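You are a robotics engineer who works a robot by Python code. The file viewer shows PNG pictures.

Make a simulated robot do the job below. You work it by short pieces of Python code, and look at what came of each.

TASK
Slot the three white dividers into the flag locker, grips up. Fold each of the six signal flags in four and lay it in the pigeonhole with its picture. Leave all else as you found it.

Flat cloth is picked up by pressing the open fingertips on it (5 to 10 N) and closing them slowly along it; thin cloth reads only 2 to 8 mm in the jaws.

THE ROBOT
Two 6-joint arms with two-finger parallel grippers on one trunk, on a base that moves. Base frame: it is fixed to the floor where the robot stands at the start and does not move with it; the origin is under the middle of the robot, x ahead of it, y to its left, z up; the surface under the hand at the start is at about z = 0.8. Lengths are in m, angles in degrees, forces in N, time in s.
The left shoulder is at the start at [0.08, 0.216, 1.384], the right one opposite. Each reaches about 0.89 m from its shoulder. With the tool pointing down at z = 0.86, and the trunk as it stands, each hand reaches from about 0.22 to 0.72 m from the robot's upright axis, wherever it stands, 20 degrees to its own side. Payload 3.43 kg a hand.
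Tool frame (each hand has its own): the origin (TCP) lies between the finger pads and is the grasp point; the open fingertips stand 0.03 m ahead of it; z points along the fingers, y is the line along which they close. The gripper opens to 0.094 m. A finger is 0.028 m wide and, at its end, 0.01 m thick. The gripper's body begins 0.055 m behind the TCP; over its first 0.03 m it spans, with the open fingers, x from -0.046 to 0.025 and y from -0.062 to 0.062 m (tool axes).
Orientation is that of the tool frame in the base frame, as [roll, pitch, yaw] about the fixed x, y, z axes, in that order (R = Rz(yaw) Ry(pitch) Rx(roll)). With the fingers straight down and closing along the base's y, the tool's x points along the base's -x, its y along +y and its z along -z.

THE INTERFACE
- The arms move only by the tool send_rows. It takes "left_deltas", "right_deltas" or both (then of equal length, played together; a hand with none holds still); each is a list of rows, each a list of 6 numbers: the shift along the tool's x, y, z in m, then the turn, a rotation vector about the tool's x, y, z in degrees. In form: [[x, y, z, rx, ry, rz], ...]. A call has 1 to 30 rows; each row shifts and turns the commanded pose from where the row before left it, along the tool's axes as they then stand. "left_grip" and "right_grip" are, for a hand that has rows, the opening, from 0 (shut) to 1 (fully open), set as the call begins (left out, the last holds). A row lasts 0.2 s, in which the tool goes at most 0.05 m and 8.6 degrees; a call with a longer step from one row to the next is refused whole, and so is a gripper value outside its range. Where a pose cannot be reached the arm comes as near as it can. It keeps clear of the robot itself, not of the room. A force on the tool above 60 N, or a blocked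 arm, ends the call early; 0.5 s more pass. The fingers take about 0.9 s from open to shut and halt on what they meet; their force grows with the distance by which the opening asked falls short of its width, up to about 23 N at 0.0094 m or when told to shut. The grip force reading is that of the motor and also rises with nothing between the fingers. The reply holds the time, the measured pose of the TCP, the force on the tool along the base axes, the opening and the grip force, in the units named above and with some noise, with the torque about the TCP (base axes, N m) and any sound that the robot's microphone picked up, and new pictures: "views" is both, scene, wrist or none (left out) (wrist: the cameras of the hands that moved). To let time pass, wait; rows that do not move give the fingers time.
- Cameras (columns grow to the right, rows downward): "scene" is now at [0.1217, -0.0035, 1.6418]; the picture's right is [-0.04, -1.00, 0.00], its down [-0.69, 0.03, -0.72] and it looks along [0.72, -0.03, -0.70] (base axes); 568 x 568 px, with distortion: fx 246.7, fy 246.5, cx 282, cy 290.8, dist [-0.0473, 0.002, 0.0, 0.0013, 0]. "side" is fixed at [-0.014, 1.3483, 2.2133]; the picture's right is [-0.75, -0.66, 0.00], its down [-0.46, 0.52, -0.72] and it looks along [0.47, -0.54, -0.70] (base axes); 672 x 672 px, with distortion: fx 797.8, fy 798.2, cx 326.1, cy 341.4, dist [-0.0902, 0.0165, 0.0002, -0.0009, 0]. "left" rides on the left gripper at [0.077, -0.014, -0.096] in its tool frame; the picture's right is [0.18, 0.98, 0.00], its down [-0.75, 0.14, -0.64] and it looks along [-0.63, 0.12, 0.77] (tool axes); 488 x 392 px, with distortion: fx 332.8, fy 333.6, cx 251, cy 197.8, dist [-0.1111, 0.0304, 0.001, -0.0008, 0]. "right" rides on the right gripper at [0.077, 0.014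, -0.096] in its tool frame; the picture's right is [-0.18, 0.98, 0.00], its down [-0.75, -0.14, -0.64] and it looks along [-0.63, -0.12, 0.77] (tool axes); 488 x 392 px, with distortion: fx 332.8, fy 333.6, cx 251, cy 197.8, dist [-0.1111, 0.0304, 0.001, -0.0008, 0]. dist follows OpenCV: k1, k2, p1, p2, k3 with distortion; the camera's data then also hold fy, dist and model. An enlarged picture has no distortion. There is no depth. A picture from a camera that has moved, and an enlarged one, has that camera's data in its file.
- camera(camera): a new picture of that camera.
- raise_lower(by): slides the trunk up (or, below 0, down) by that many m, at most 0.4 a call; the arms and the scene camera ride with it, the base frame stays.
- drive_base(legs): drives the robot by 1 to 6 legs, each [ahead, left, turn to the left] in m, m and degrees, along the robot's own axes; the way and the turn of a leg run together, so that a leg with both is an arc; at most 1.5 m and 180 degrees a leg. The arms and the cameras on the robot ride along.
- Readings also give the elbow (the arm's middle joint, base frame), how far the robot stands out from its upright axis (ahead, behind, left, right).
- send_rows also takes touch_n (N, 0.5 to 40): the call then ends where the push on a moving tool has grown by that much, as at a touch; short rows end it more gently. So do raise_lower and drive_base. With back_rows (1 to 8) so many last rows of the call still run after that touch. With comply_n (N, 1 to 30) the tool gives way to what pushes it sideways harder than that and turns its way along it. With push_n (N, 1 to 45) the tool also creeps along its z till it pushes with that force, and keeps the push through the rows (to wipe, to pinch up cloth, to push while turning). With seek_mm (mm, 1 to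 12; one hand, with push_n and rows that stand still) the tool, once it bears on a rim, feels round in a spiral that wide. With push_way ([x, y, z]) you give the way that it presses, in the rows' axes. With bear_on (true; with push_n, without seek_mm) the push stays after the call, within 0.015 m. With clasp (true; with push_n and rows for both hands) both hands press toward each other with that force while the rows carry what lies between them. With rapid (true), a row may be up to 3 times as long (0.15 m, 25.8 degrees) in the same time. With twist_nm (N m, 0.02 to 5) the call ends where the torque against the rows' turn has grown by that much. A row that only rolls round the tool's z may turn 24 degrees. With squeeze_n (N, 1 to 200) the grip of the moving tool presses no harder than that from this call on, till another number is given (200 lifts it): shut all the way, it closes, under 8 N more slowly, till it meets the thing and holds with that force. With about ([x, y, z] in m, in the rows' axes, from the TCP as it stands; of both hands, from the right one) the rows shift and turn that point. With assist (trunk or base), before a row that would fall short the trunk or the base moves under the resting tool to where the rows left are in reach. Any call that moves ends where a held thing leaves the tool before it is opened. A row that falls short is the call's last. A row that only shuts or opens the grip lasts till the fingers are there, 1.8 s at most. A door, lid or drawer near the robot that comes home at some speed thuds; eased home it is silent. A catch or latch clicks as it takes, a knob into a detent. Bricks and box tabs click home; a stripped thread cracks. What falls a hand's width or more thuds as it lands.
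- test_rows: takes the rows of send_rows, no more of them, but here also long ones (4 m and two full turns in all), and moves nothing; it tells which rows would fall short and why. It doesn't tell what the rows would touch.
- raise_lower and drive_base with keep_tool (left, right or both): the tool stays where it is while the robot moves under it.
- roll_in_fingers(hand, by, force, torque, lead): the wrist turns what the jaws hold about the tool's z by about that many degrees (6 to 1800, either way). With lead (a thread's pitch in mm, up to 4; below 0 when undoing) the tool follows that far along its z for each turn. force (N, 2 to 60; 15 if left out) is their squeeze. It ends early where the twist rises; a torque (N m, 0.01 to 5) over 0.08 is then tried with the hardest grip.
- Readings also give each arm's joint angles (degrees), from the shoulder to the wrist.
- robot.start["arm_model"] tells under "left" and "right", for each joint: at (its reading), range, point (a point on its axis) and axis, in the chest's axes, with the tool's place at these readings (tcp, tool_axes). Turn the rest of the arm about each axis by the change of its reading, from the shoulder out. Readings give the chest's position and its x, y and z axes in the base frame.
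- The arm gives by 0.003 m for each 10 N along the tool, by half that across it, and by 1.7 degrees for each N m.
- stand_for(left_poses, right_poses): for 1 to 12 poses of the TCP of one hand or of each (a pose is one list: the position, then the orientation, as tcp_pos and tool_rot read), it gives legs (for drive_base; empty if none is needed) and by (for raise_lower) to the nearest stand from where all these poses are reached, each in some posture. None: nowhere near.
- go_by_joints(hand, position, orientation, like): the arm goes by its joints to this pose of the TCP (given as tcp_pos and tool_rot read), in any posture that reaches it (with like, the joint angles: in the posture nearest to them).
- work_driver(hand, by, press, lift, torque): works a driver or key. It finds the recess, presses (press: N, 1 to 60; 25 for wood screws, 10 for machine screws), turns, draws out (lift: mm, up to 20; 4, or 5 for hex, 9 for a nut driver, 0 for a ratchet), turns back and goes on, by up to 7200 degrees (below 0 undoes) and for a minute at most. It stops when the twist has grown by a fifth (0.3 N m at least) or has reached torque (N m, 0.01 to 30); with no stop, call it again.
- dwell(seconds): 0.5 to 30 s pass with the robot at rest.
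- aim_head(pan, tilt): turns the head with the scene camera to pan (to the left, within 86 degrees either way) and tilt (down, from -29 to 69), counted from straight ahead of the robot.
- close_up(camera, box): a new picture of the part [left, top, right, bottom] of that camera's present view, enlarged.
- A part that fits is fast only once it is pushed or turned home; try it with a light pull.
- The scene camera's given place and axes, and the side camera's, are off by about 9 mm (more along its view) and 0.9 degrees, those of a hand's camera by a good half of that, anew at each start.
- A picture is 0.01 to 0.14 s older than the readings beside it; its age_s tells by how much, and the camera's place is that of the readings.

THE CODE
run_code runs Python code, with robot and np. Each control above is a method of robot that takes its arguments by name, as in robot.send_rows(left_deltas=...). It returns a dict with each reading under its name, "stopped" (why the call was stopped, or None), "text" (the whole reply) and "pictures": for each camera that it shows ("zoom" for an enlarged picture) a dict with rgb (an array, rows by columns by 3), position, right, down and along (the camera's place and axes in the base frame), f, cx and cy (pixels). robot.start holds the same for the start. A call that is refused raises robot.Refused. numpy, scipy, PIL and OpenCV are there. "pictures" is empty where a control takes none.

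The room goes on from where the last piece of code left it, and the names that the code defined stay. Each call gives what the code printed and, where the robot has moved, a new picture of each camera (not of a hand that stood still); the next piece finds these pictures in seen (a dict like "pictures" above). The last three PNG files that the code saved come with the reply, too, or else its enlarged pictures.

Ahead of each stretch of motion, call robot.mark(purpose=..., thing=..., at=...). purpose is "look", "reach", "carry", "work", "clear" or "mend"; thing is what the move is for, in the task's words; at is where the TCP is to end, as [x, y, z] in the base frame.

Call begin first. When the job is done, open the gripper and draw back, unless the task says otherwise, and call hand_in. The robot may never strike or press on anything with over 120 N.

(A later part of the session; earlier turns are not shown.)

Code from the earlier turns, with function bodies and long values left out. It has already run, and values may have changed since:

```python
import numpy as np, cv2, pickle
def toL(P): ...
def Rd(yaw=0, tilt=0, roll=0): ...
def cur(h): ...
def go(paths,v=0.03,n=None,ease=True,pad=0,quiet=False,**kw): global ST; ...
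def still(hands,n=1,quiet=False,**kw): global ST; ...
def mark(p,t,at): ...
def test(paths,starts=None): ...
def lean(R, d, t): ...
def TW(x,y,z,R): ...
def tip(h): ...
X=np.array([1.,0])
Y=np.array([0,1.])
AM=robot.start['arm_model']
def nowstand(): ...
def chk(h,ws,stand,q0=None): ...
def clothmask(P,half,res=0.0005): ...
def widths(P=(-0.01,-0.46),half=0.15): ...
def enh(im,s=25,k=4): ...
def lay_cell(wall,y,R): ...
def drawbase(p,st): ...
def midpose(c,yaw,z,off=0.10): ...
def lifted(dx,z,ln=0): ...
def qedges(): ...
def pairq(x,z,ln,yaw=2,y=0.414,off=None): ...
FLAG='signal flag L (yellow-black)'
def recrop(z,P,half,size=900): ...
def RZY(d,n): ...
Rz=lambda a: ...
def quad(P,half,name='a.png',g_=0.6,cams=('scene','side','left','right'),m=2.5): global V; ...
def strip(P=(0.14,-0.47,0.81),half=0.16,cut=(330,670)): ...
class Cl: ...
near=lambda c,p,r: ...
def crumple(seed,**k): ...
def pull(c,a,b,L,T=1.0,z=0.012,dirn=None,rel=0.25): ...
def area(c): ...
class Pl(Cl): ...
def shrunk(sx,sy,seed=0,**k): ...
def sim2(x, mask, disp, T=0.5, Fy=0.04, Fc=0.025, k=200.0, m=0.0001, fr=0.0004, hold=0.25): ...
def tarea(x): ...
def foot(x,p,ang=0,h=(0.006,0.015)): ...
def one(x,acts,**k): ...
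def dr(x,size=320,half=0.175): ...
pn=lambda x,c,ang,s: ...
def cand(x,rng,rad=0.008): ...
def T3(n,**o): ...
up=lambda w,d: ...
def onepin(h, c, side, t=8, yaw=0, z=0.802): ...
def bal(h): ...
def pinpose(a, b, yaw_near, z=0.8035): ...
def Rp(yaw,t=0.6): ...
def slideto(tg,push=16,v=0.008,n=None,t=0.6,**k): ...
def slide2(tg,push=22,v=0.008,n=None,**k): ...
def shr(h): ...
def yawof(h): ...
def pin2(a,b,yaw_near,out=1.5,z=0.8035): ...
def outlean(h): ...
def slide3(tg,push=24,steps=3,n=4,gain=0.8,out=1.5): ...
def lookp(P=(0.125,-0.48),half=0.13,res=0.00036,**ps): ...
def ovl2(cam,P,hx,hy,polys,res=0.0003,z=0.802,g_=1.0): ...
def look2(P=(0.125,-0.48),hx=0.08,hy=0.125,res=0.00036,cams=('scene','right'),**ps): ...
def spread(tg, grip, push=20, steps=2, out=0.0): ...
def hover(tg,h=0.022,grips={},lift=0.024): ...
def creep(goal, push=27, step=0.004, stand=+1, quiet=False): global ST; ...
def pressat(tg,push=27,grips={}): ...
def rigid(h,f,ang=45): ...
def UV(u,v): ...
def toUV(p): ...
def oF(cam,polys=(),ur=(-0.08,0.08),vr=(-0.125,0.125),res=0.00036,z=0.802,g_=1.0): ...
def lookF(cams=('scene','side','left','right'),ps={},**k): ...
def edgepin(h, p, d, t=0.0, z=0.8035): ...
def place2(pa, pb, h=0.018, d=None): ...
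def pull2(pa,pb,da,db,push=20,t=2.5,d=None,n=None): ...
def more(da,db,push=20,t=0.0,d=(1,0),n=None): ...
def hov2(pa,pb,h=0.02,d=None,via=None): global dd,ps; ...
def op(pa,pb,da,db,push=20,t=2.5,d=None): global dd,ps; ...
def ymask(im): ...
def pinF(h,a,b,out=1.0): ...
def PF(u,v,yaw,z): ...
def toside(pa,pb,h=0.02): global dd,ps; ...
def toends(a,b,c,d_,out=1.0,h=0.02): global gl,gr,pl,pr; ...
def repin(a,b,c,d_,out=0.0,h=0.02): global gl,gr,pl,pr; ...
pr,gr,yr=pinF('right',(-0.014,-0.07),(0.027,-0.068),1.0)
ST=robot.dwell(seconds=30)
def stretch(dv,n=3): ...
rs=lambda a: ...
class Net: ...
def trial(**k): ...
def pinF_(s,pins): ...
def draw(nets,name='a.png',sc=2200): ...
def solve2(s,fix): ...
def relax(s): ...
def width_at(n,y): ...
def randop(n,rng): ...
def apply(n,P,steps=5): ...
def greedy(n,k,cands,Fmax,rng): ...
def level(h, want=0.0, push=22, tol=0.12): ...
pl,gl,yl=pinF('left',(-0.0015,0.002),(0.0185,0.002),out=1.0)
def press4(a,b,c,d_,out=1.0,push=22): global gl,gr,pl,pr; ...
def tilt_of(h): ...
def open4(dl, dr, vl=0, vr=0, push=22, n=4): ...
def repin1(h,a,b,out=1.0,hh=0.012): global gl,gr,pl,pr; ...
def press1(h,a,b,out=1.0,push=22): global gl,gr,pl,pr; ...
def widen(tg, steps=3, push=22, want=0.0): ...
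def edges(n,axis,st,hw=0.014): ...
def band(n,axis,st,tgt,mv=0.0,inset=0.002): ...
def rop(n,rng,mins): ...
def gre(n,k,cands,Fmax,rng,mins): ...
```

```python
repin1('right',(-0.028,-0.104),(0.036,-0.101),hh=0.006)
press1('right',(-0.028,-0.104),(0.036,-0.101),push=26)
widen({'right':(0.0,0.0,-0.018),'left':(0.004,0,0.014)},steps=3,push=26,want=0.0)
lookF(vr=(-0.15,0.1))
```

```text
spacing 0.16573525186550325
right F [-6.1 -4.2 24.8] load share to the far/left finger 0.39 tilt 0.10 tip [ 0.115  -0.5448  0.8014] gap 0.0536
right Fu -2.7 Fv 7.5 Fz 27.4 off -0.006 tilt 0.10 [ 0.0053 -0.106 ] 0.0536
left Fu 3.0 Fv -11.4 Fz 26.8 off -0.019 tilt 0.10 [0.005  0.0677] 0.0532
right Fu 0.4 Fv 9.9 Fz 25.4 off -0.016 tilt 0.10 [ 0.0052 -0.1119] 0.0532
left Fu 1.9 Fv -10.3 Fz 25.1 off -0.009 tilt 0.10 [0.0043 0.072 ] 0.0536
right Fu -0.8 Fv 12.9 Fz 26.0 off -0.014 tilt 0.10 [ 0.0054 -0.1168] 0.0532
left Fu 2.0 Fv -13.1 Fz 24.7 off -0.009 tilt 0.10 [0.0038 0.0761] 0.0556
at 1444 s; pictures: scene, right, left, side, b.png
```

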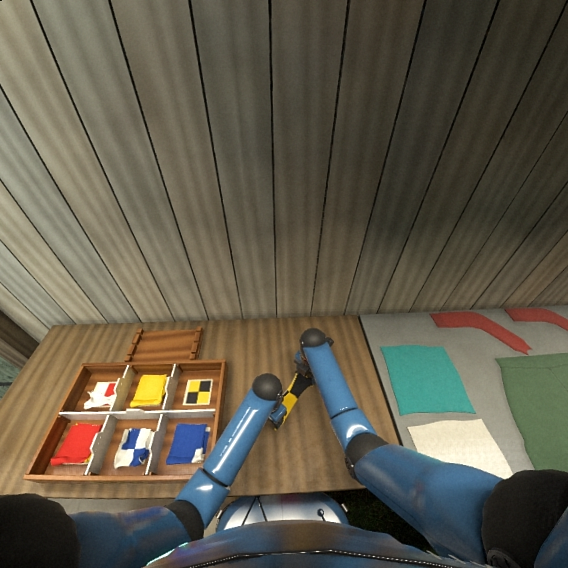

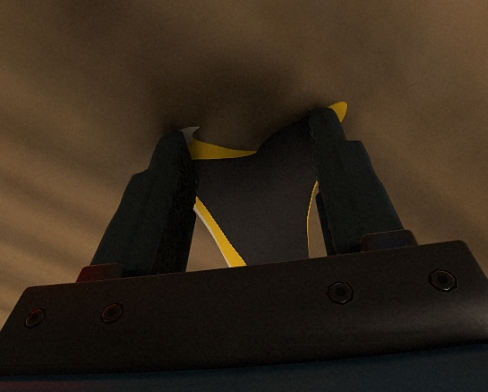

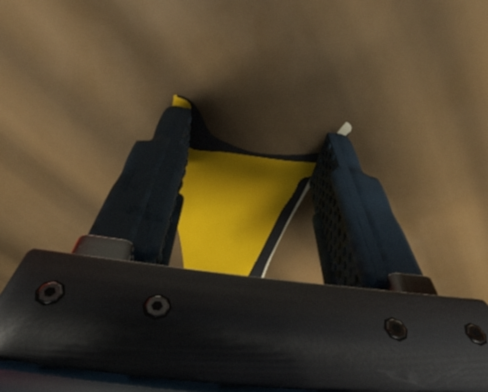

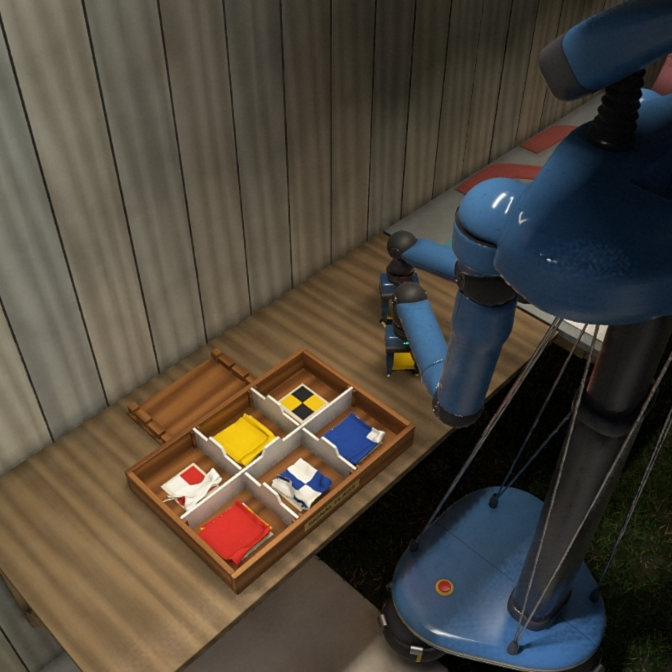

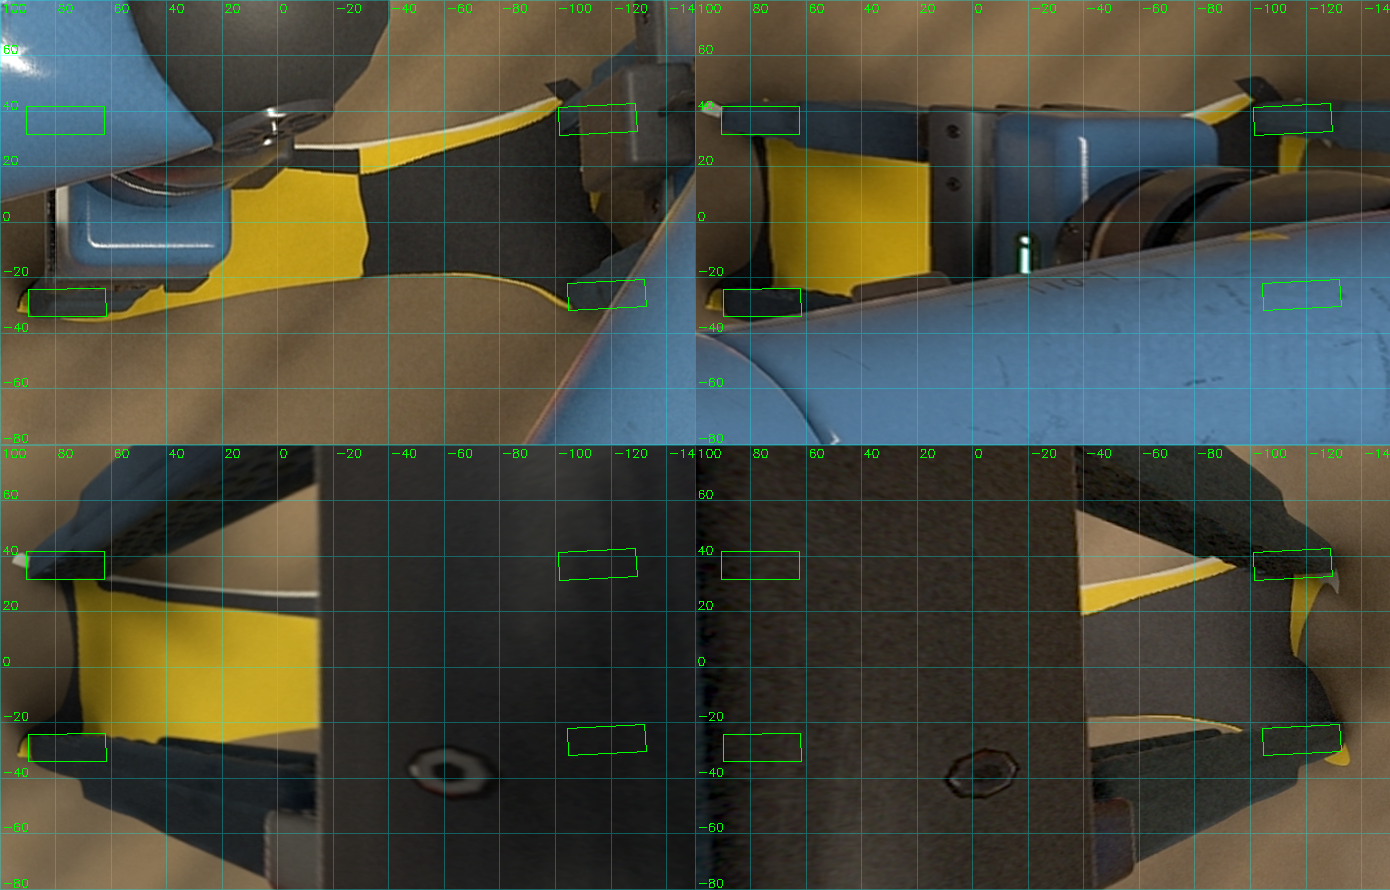

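```python
# all remembered sources that mention the H laying
repin1('left',(-0.018,-0.009),(0.016,-0.009),hh=0.02)
lookF(ps={'left':pl},vr=(-0.15,0.1))
```

```text
spacing 0.10727913829340904
at 1447 s; pictures: scene, left, side, b.png
```

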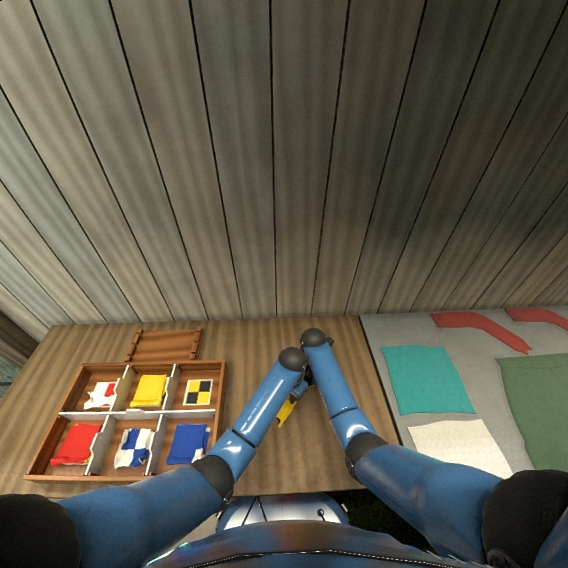

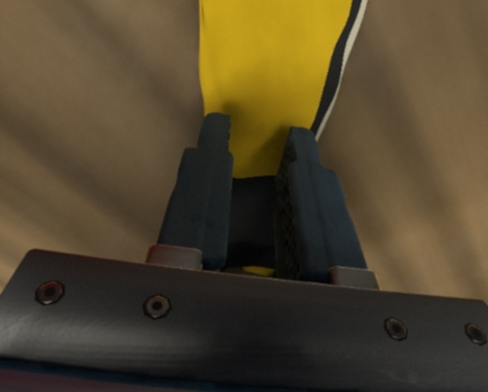

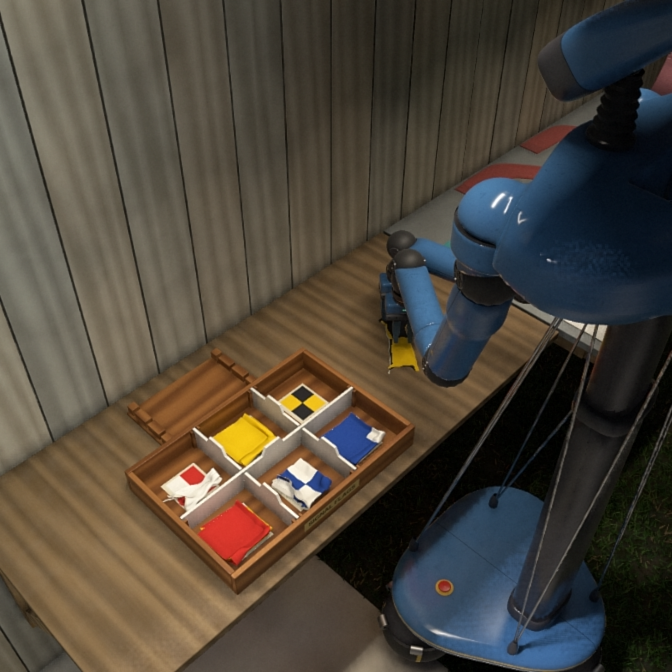

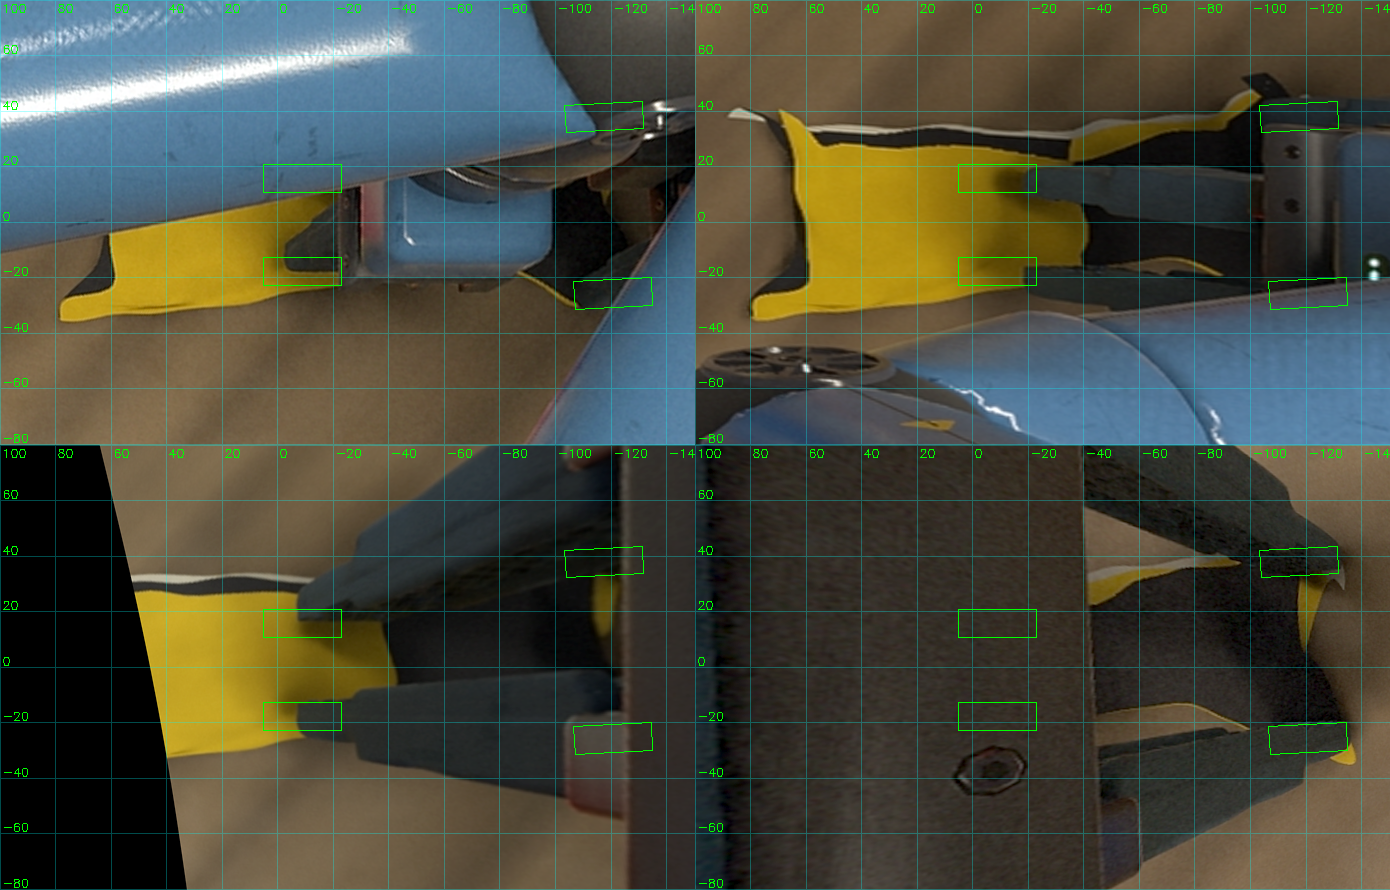

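```python
press1('left',(-0.020,-0.0095),(0.021,-0.0095),push=26)
widen({'left':(0.012,0.0,0.002),'right':(0.004,0.0,-0.016)},steps=3,push=26)
lookF(vr=(-0.16,0.09))
```

```text
left F [-6.9  7.3 26.4] load share to the far/left finger -0.20 tilt -0.10 tip [ 0.0474 -0.4814  0.8011] gap 0.0306
left Fu 3.1 Fv 6.1 Fz 26.5 off -0.007 tilt -0.10 [ 0.0001 -0.0102] 0.034
right Fu 0.9 Fv 8.3 Fz 26.6 off -0.010 tilt 0.10 [ 0.0061 -0.1217] 0.0556
left Fu 5.0 Fv 1.7 Fz 23.6 off -0.005 tilt -0.10 [-0.0011 -0.0109] 0.0376
right Fu 0.9 Fv 12.7 Fz 27.8 off -0.012 tilt 0.10 [ 0.0055 -0.1261] 0.0554
left Fu 5.9 Fv -2.4 Fz 24.9 off -0.014 tilt -0.10 [-0.003  -0.0121] 0.0412
right Fu 2.0 Fv 14.7 Fz 25.3 off -0.021 tilt 0.10 [ 0.0044 -0.1305] 0.0568
at 1452 s; pictures: scene, right, left, side, b.png
```

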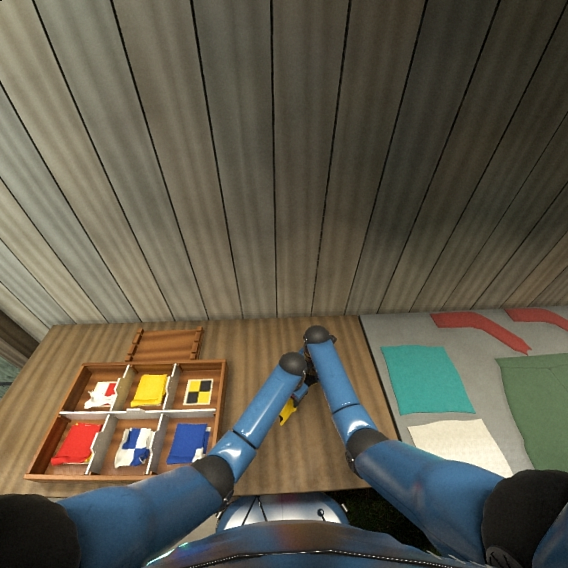

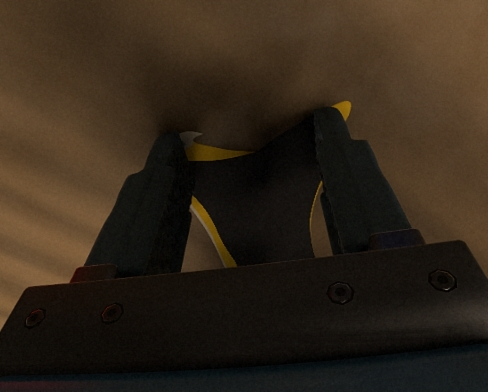

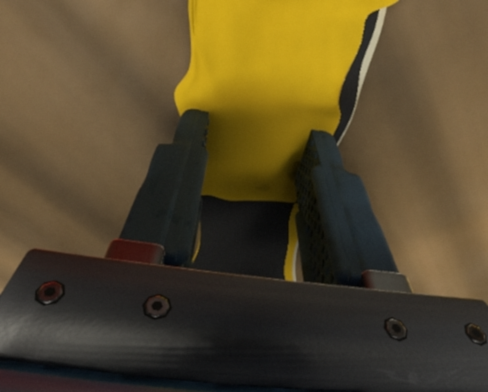

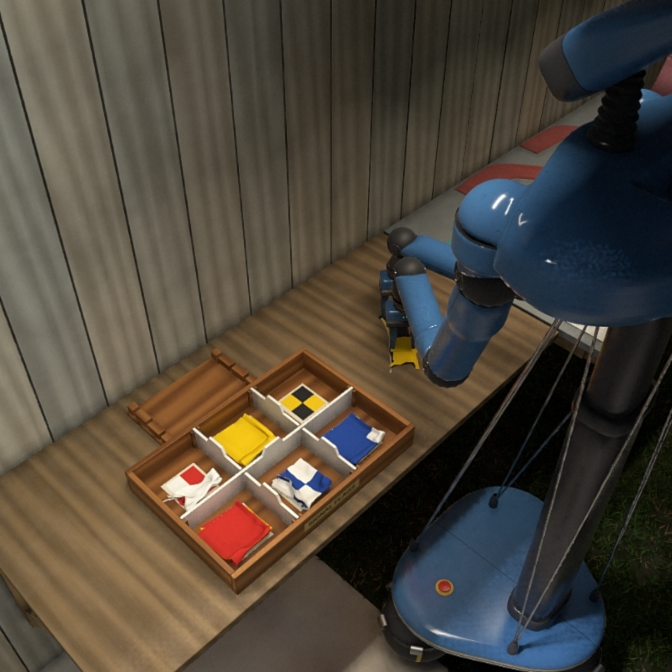

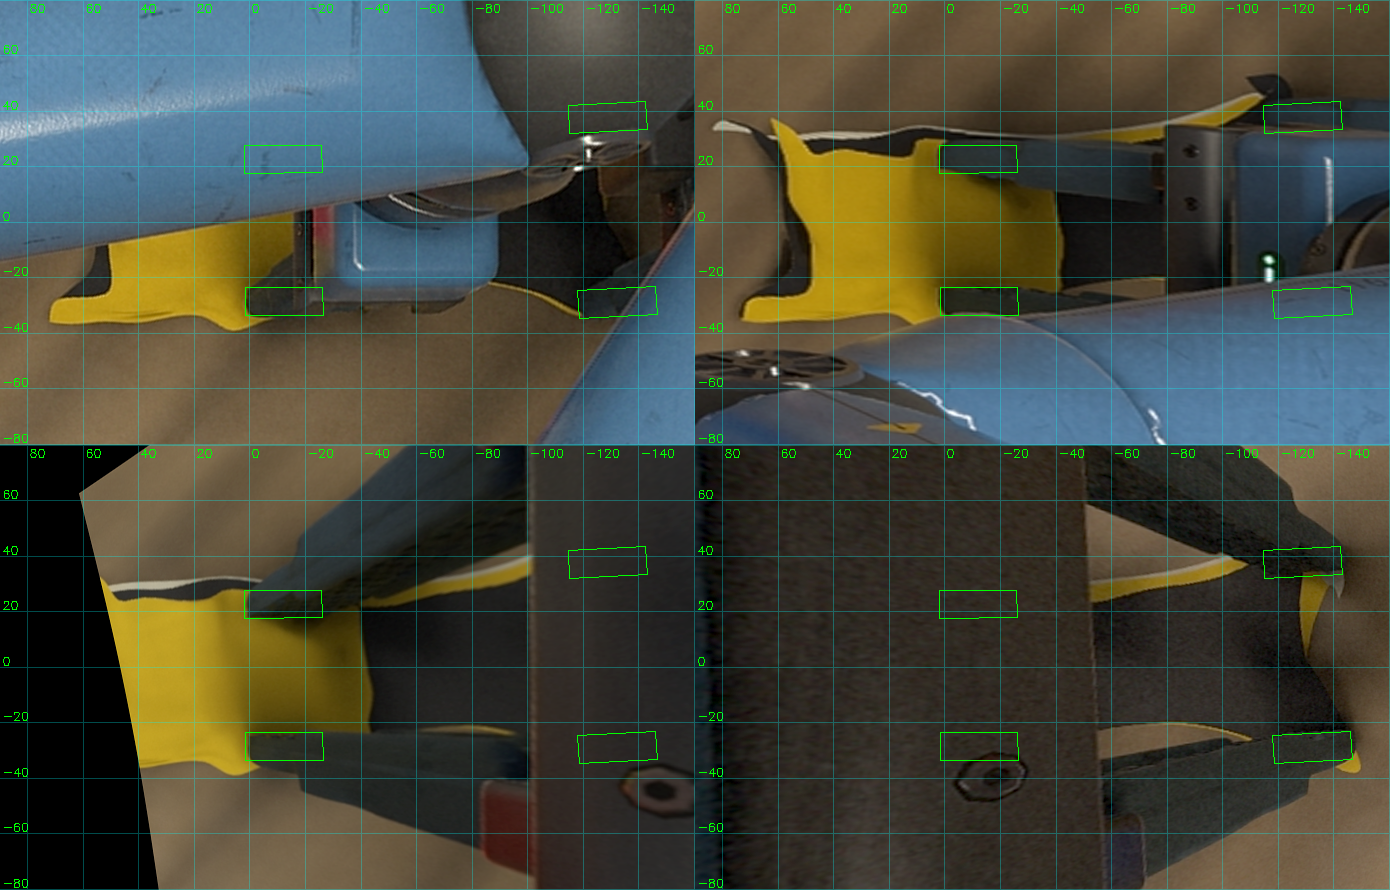

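```python
wr=[(cur('right')[0]+np.array([0,0,0.028]),cur('right')[1]),TW(0.12,-0.615,0.865,Rd(115)),TW(0.085,-0.635,0.895,lean(Rd(90),X,4))]
wl=[(cur('left')[0]+np.array([0,0,0.028]),cur('left')[1]),PF(0.0,-0.016,-15,0.83),PF(0.0,-0.036,45,0.82)]
r=test({'left':wl,'right':wr})
R0=Rd(0); xc=0.085
cp=[TW(0.07,-0.47,0.875,Rd(38)),TW(0.08,-0.39,0.945,lean(Rd(15),X,6)),TW(xc,-0.305,0.95,lean(R0,X,8)),TW(xc,-0.225,0.93,lean(lean(R0,X,6),-Y,12)),TW(xc,-0.19,0.895,lean(R0,-Y,18)),TW(xc,-0.16,0.86,lean(R0,-Y,20)),TW(xc,-0.138,0.822,lean(R0,-Y,20))]
chk('left',[wl[-1]]+cp,nowstand()); print(AM['left']['range'])
if r['text'].startswith('every'):
    mark('reach',FLAG,toL(wl[-1][0]))
    go({'left':wl[:1],'right':wr[:1]},v=0.01,quiet=True)
    go({'left':wl[1:],'right':wr[1:]},v=0.03,left_grip=0.36,right_grip=0.45)
    lookF(vr=(-0.16,0.09),cams=('scene','side','left'))
```

```text
every row is in reach
left [ 0.065 -0.5    0.85 ] J [-35.  19.  76.   0. -95.  81.] err 0.000 0.0 elbow [-0.19 -0.31  1.06]
left [ 0.07  -0.47   0.905] J [ -32.   17.   88.    0. -106.   70.] err 0.000 0.0 elbow [-0.2  -0.3   1.06]
left [ 0.077 -0.39   0.975] J [ -24.   12.  108.   -3. -115.   38.] err 0.000 0.0 elbow [-0.21 -0.27  1.05]
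left [ 0.081 -0.305  0.98 ] J [ -12.    8.  114.   -2. -115.   11.] err 0.000 0.0 elbow [-0.23 -0.24  1.04]
left [ 0.082 -0.219  0.959] J [   8.    7.  111.   14. -113.   -1.] err 0.000 0.0 elbow [-0.23 -0.21  1.04]
left [ 0.085 -0.181  0.924] J [  15.   11.   99.   19. -113.   -8.] err 0.000 0.0 elbow [-0.22 -0.2   1.05]
left [ 0.085 -0.15   0.888] J [  20.   12.   91.   20. -108.  -15.] err 0.000 0.0 elbow [-0.21 -0.19  1.05]
left [ 0.085 -0.128  0.85 ] J [  23.   13.   83.   19. -103.  -20.] err 0.000 0.0 elbow [-0.21 -0.18  1.05]
[[-107.0, 107.0], [-66.0, 124.0], [0.0, 0.0], [2.0, 147.0], [-164.0, 164.0], [-115.0, 115.0], [-172.0, 172.0]]
t=1458.1 stop=None H=1.396 base=[0.3746, 0.2048, -3.5]
 left L=[ 0.0649 -0.5011  0.8494] rot=[-179.9, 0.1, -138.0] F=[-1.4, 2.5, -2.8] gap=0.0336 gf=0.1 J=[-35.8, 17.5, 0.0, 78.0, -0.1, -95.3, 81.2]
 right L=[ 0.0829 -0.6358  0.9253] rot=[-176.3, 0.0, -92.9] F=[1.0, 1.7, -0.5] gap=0.0424 gf=0.1 J=[-3.8, 6.2, 0.0, 106.9, -0.2, -109.3, -86.9]
left joints allow a turn about the tool's z of: [250.0, -90.0]
right joints allow a turn about the tool's z of: [140.0, -80.0]
at 1458 s; pictures: scene, right, left, side, b.png
```

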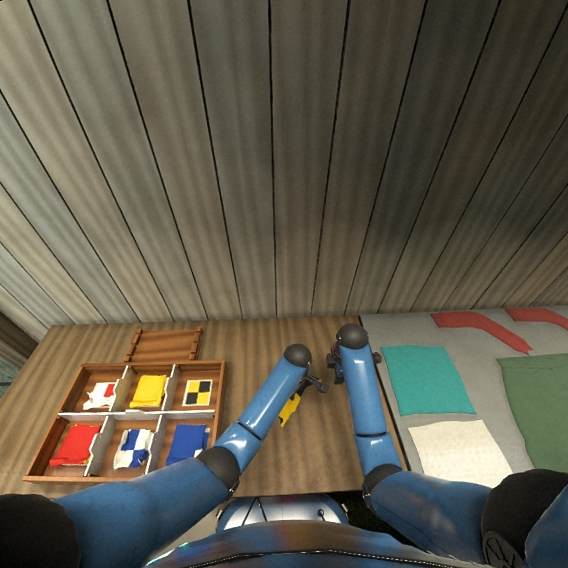

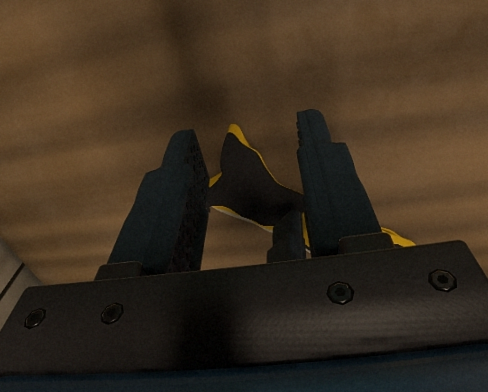

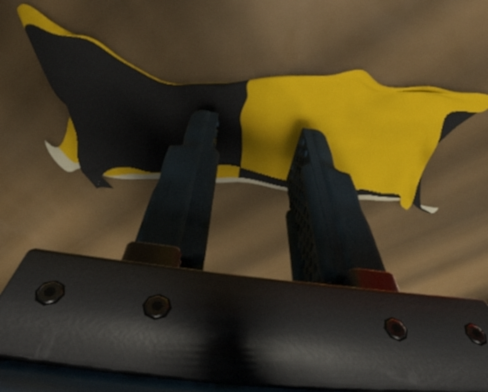

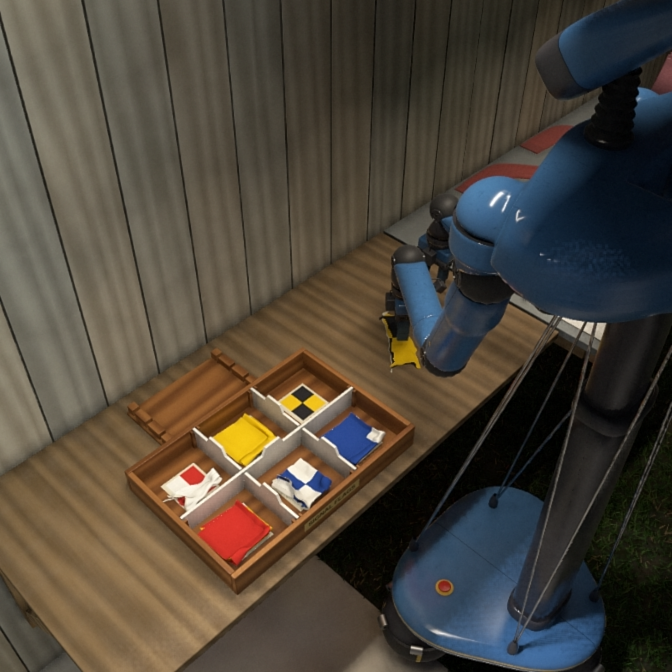

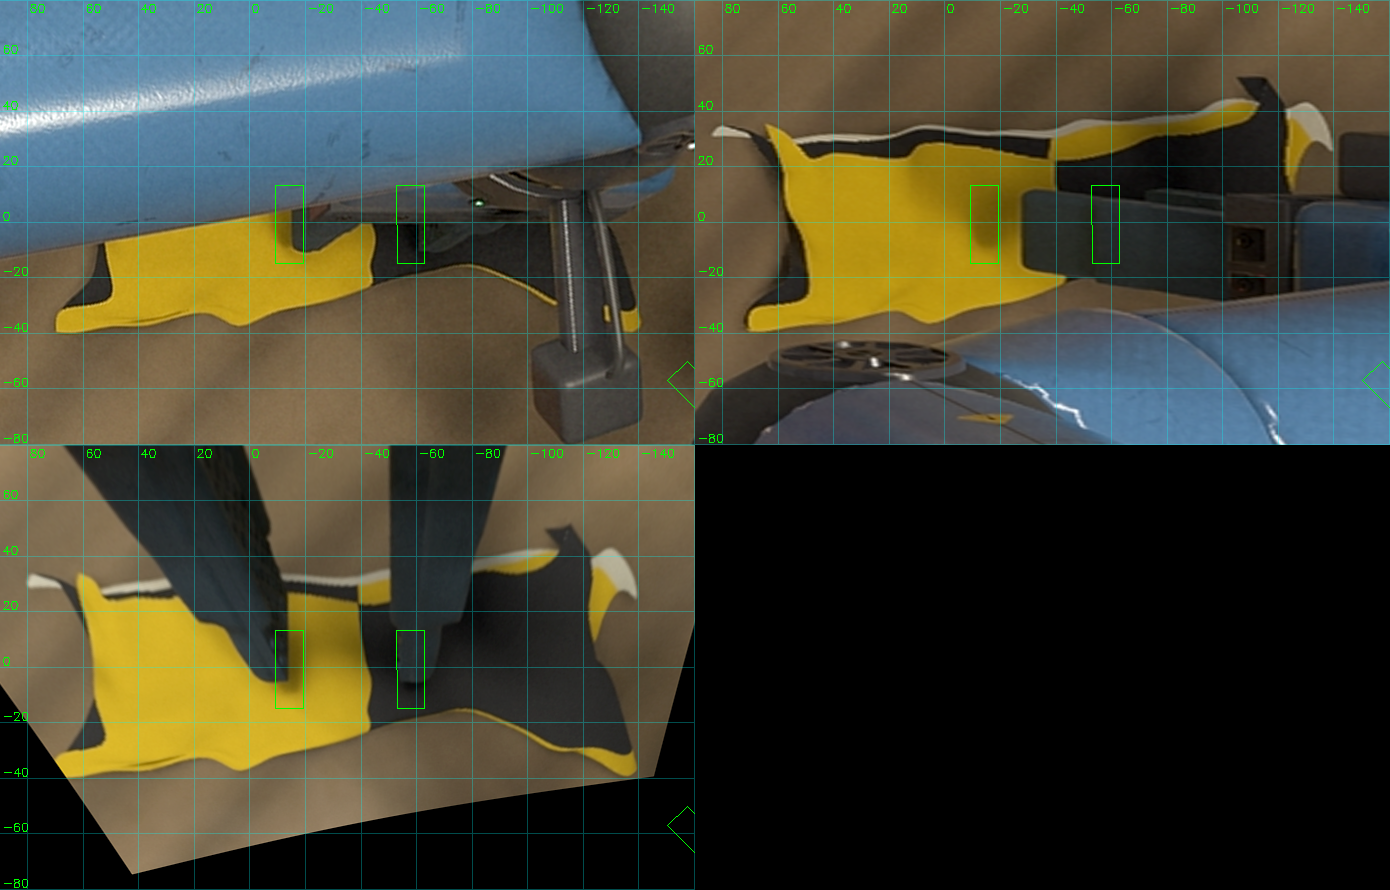

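```python
wp=PF(0.002,-0.033,45,0.8035)
mark('reach',FLAG,toL(wp[0]))
go({'left':[wp]},v=0.01,quiet=True)
still(['left'],4,push_n=10,quiet=True); print(tilt_of('left')[0],ST['left_ft_force'],tip('left'))
mark('work',FLAG,toL(wp[0]))
still(['left'],3,push_n=10,left_grip=0.17,squeeze_n=7.5)
lookF(vr=(-0.16,0.09),cams=('left','side'))
```

```text
-7.0195835743237755e-15 [-0.7, 2.7, 8.9] [ 0.0653 -0.4964  0.8011]
t=1462.5 stop=None H=1.396 base=[0.3746, 0.2049, -3.5]
 left L=[ 0.0656 -0.4972  0.8311] rot=[180.0, -0.1, -138.1] F=[0.3, 2.3, 10.2] gap=0.0158 gf=0.0 J=[-35.2, 17.6, 0.0, 74.4, 0.1, -92.1, 80.6]
left_mean force: [0.36, 2.45, 10.22]
right_mean force: [1.03, 1.68, -0.87]
left joints allow a turn about the tool's z of: [250.0, -90.0]
at 1463 s; pictures: scene, left, side, b.png
```

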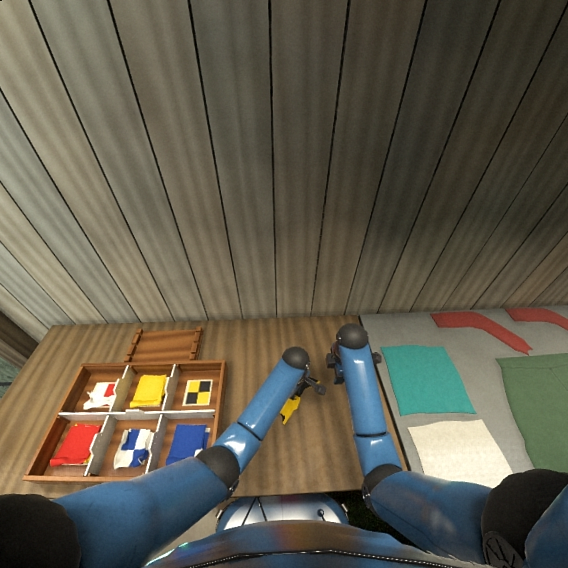

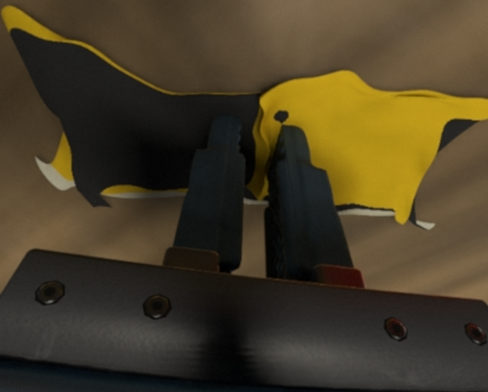

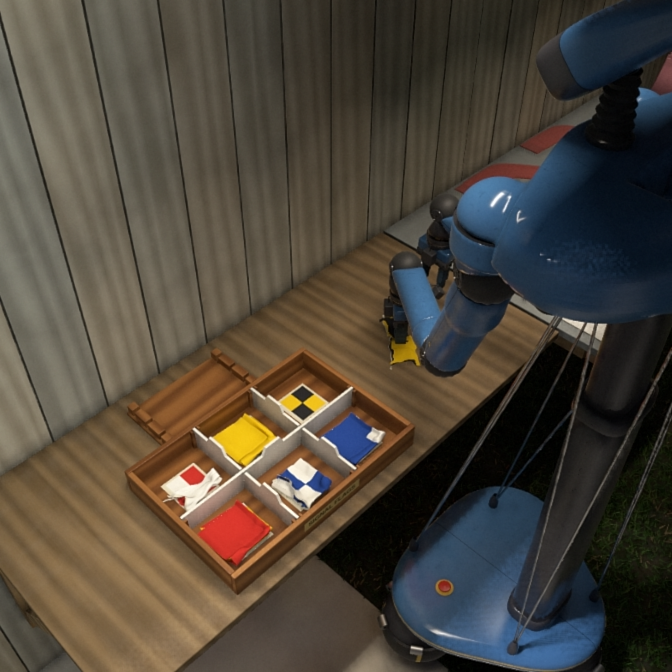

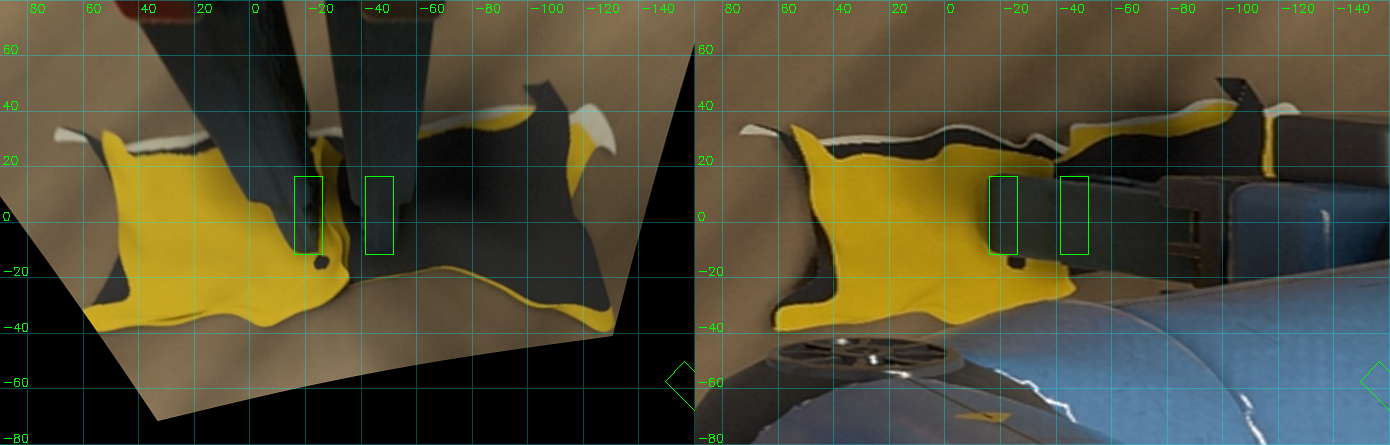

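```python
still(['left'],4,push_n=10,left_grip=0,squeeze_n=7.5)
mark('carry',FLAG,[0.07,-0.47,0.905])
go({'left':[(cur('left')[0]+[0,0,0.012],None),(cur('left')[0]+[0,0,0.04],None)]},v=0.01,squeeze_n=20)
quad(tip('left')-[0,0,0.02],0.1,cams=('scene','side','left','right'),m=1.2)
```

```text
t=1464.7 stop=None H=1.396 base=[0.3746, 0.2049, -3.5]
 left L=[ 0.0655 -0.4972  0.8311] rot=[-179.9, -0.2, -138.1] F=[-1.0, 3.6, 11.6] gap=0.0020 gf=7.6 J=[-35.2, 17.6, 0.0, 74.4, 0.3, -92.0, 80.6]
left_mean force: [-0.03, 1.82, 9.71]
right_mean force: [1.1, 1.66, -0.65]
left joints allow a turn about the tool's z of: [250.0, -90.0]
t=1466.3 stop=None H=1.396 base=[0.3746, 0.2049, -3.5]
 left L=[ 0.0649 -0.4963  0.8653] rot=[-179.8, -0.2, -138.1] F=[1.1, 2.0, -2.1] gap=0.0018 gf=23.1 J=[-35.2, 17.0, 0.0, 81.5, 0.2, -98.3, 80.6]
left joints allow a turn about the tool's z of: [250.0, -90.0]
at 1467 s; pictures: scene, left, side, a.png
```

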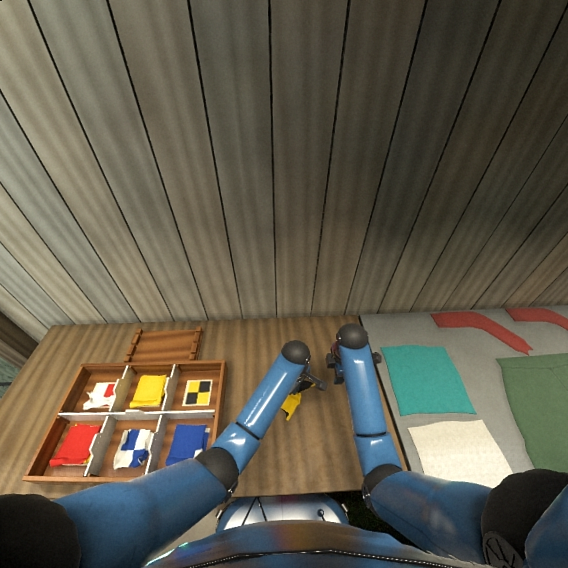

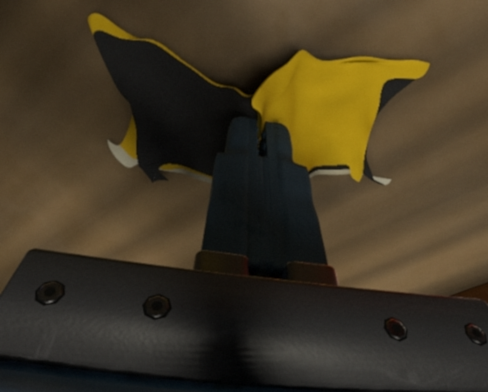

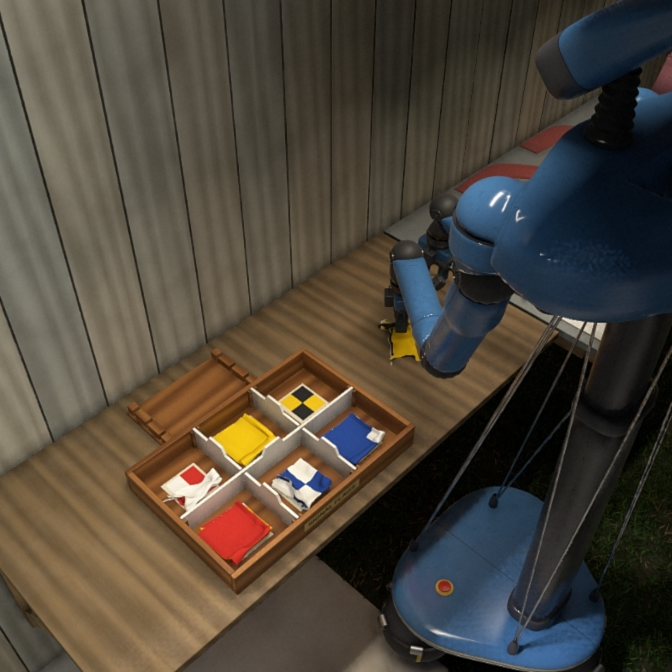

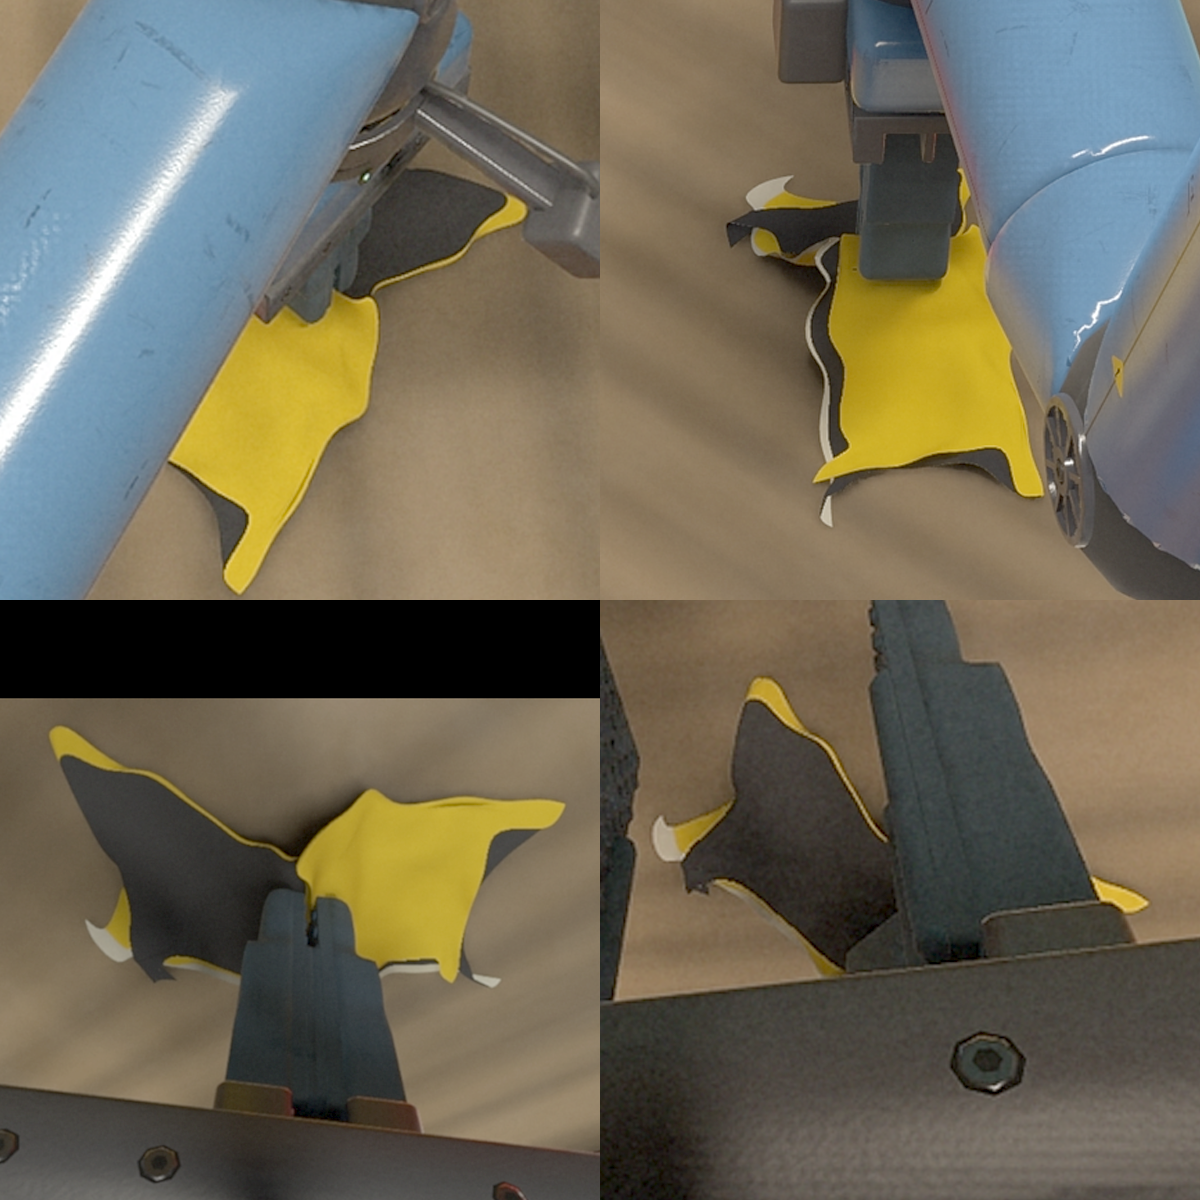

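```python
c1=[TW(0.068,-0.49,0.885,lean(Rd(40),X,1)),TW(0.078,-0.43,0.925,lean(Rd(20),X,5)),TW(xc,-0.335,0.935,lean(Rd(0),X,7))]
r=test({'left':c1})
if r['text'].startswith('every'):
    mark('carry',FLAG,[xc,-0.128,0.85])
    go({'left':c1},v=0.02)
    quad(tip('left')-[0,0,0.04],0.1,cams=('scene','side','left','right'),m=1.2)
```

```text
every row is in reach
t=1470.6 stop=None H=1.396 base=[0.3746, 0.2048, -3.5]
 left L=[ 0.082  -0.3353  0.9655] rot=[179.8, 7.0, 176.9] F=[1.1, 0.8, -1.3] gap=0.0018 gf=22.8 J=[-16.1, 8.4, 0.0, 111.6, -2.3, -113.3, 15.5]
left joints allow a turn about the tool's z of: [180.0, -150.0]
at 1471 s; pictures: scene, left, side, a.png
```

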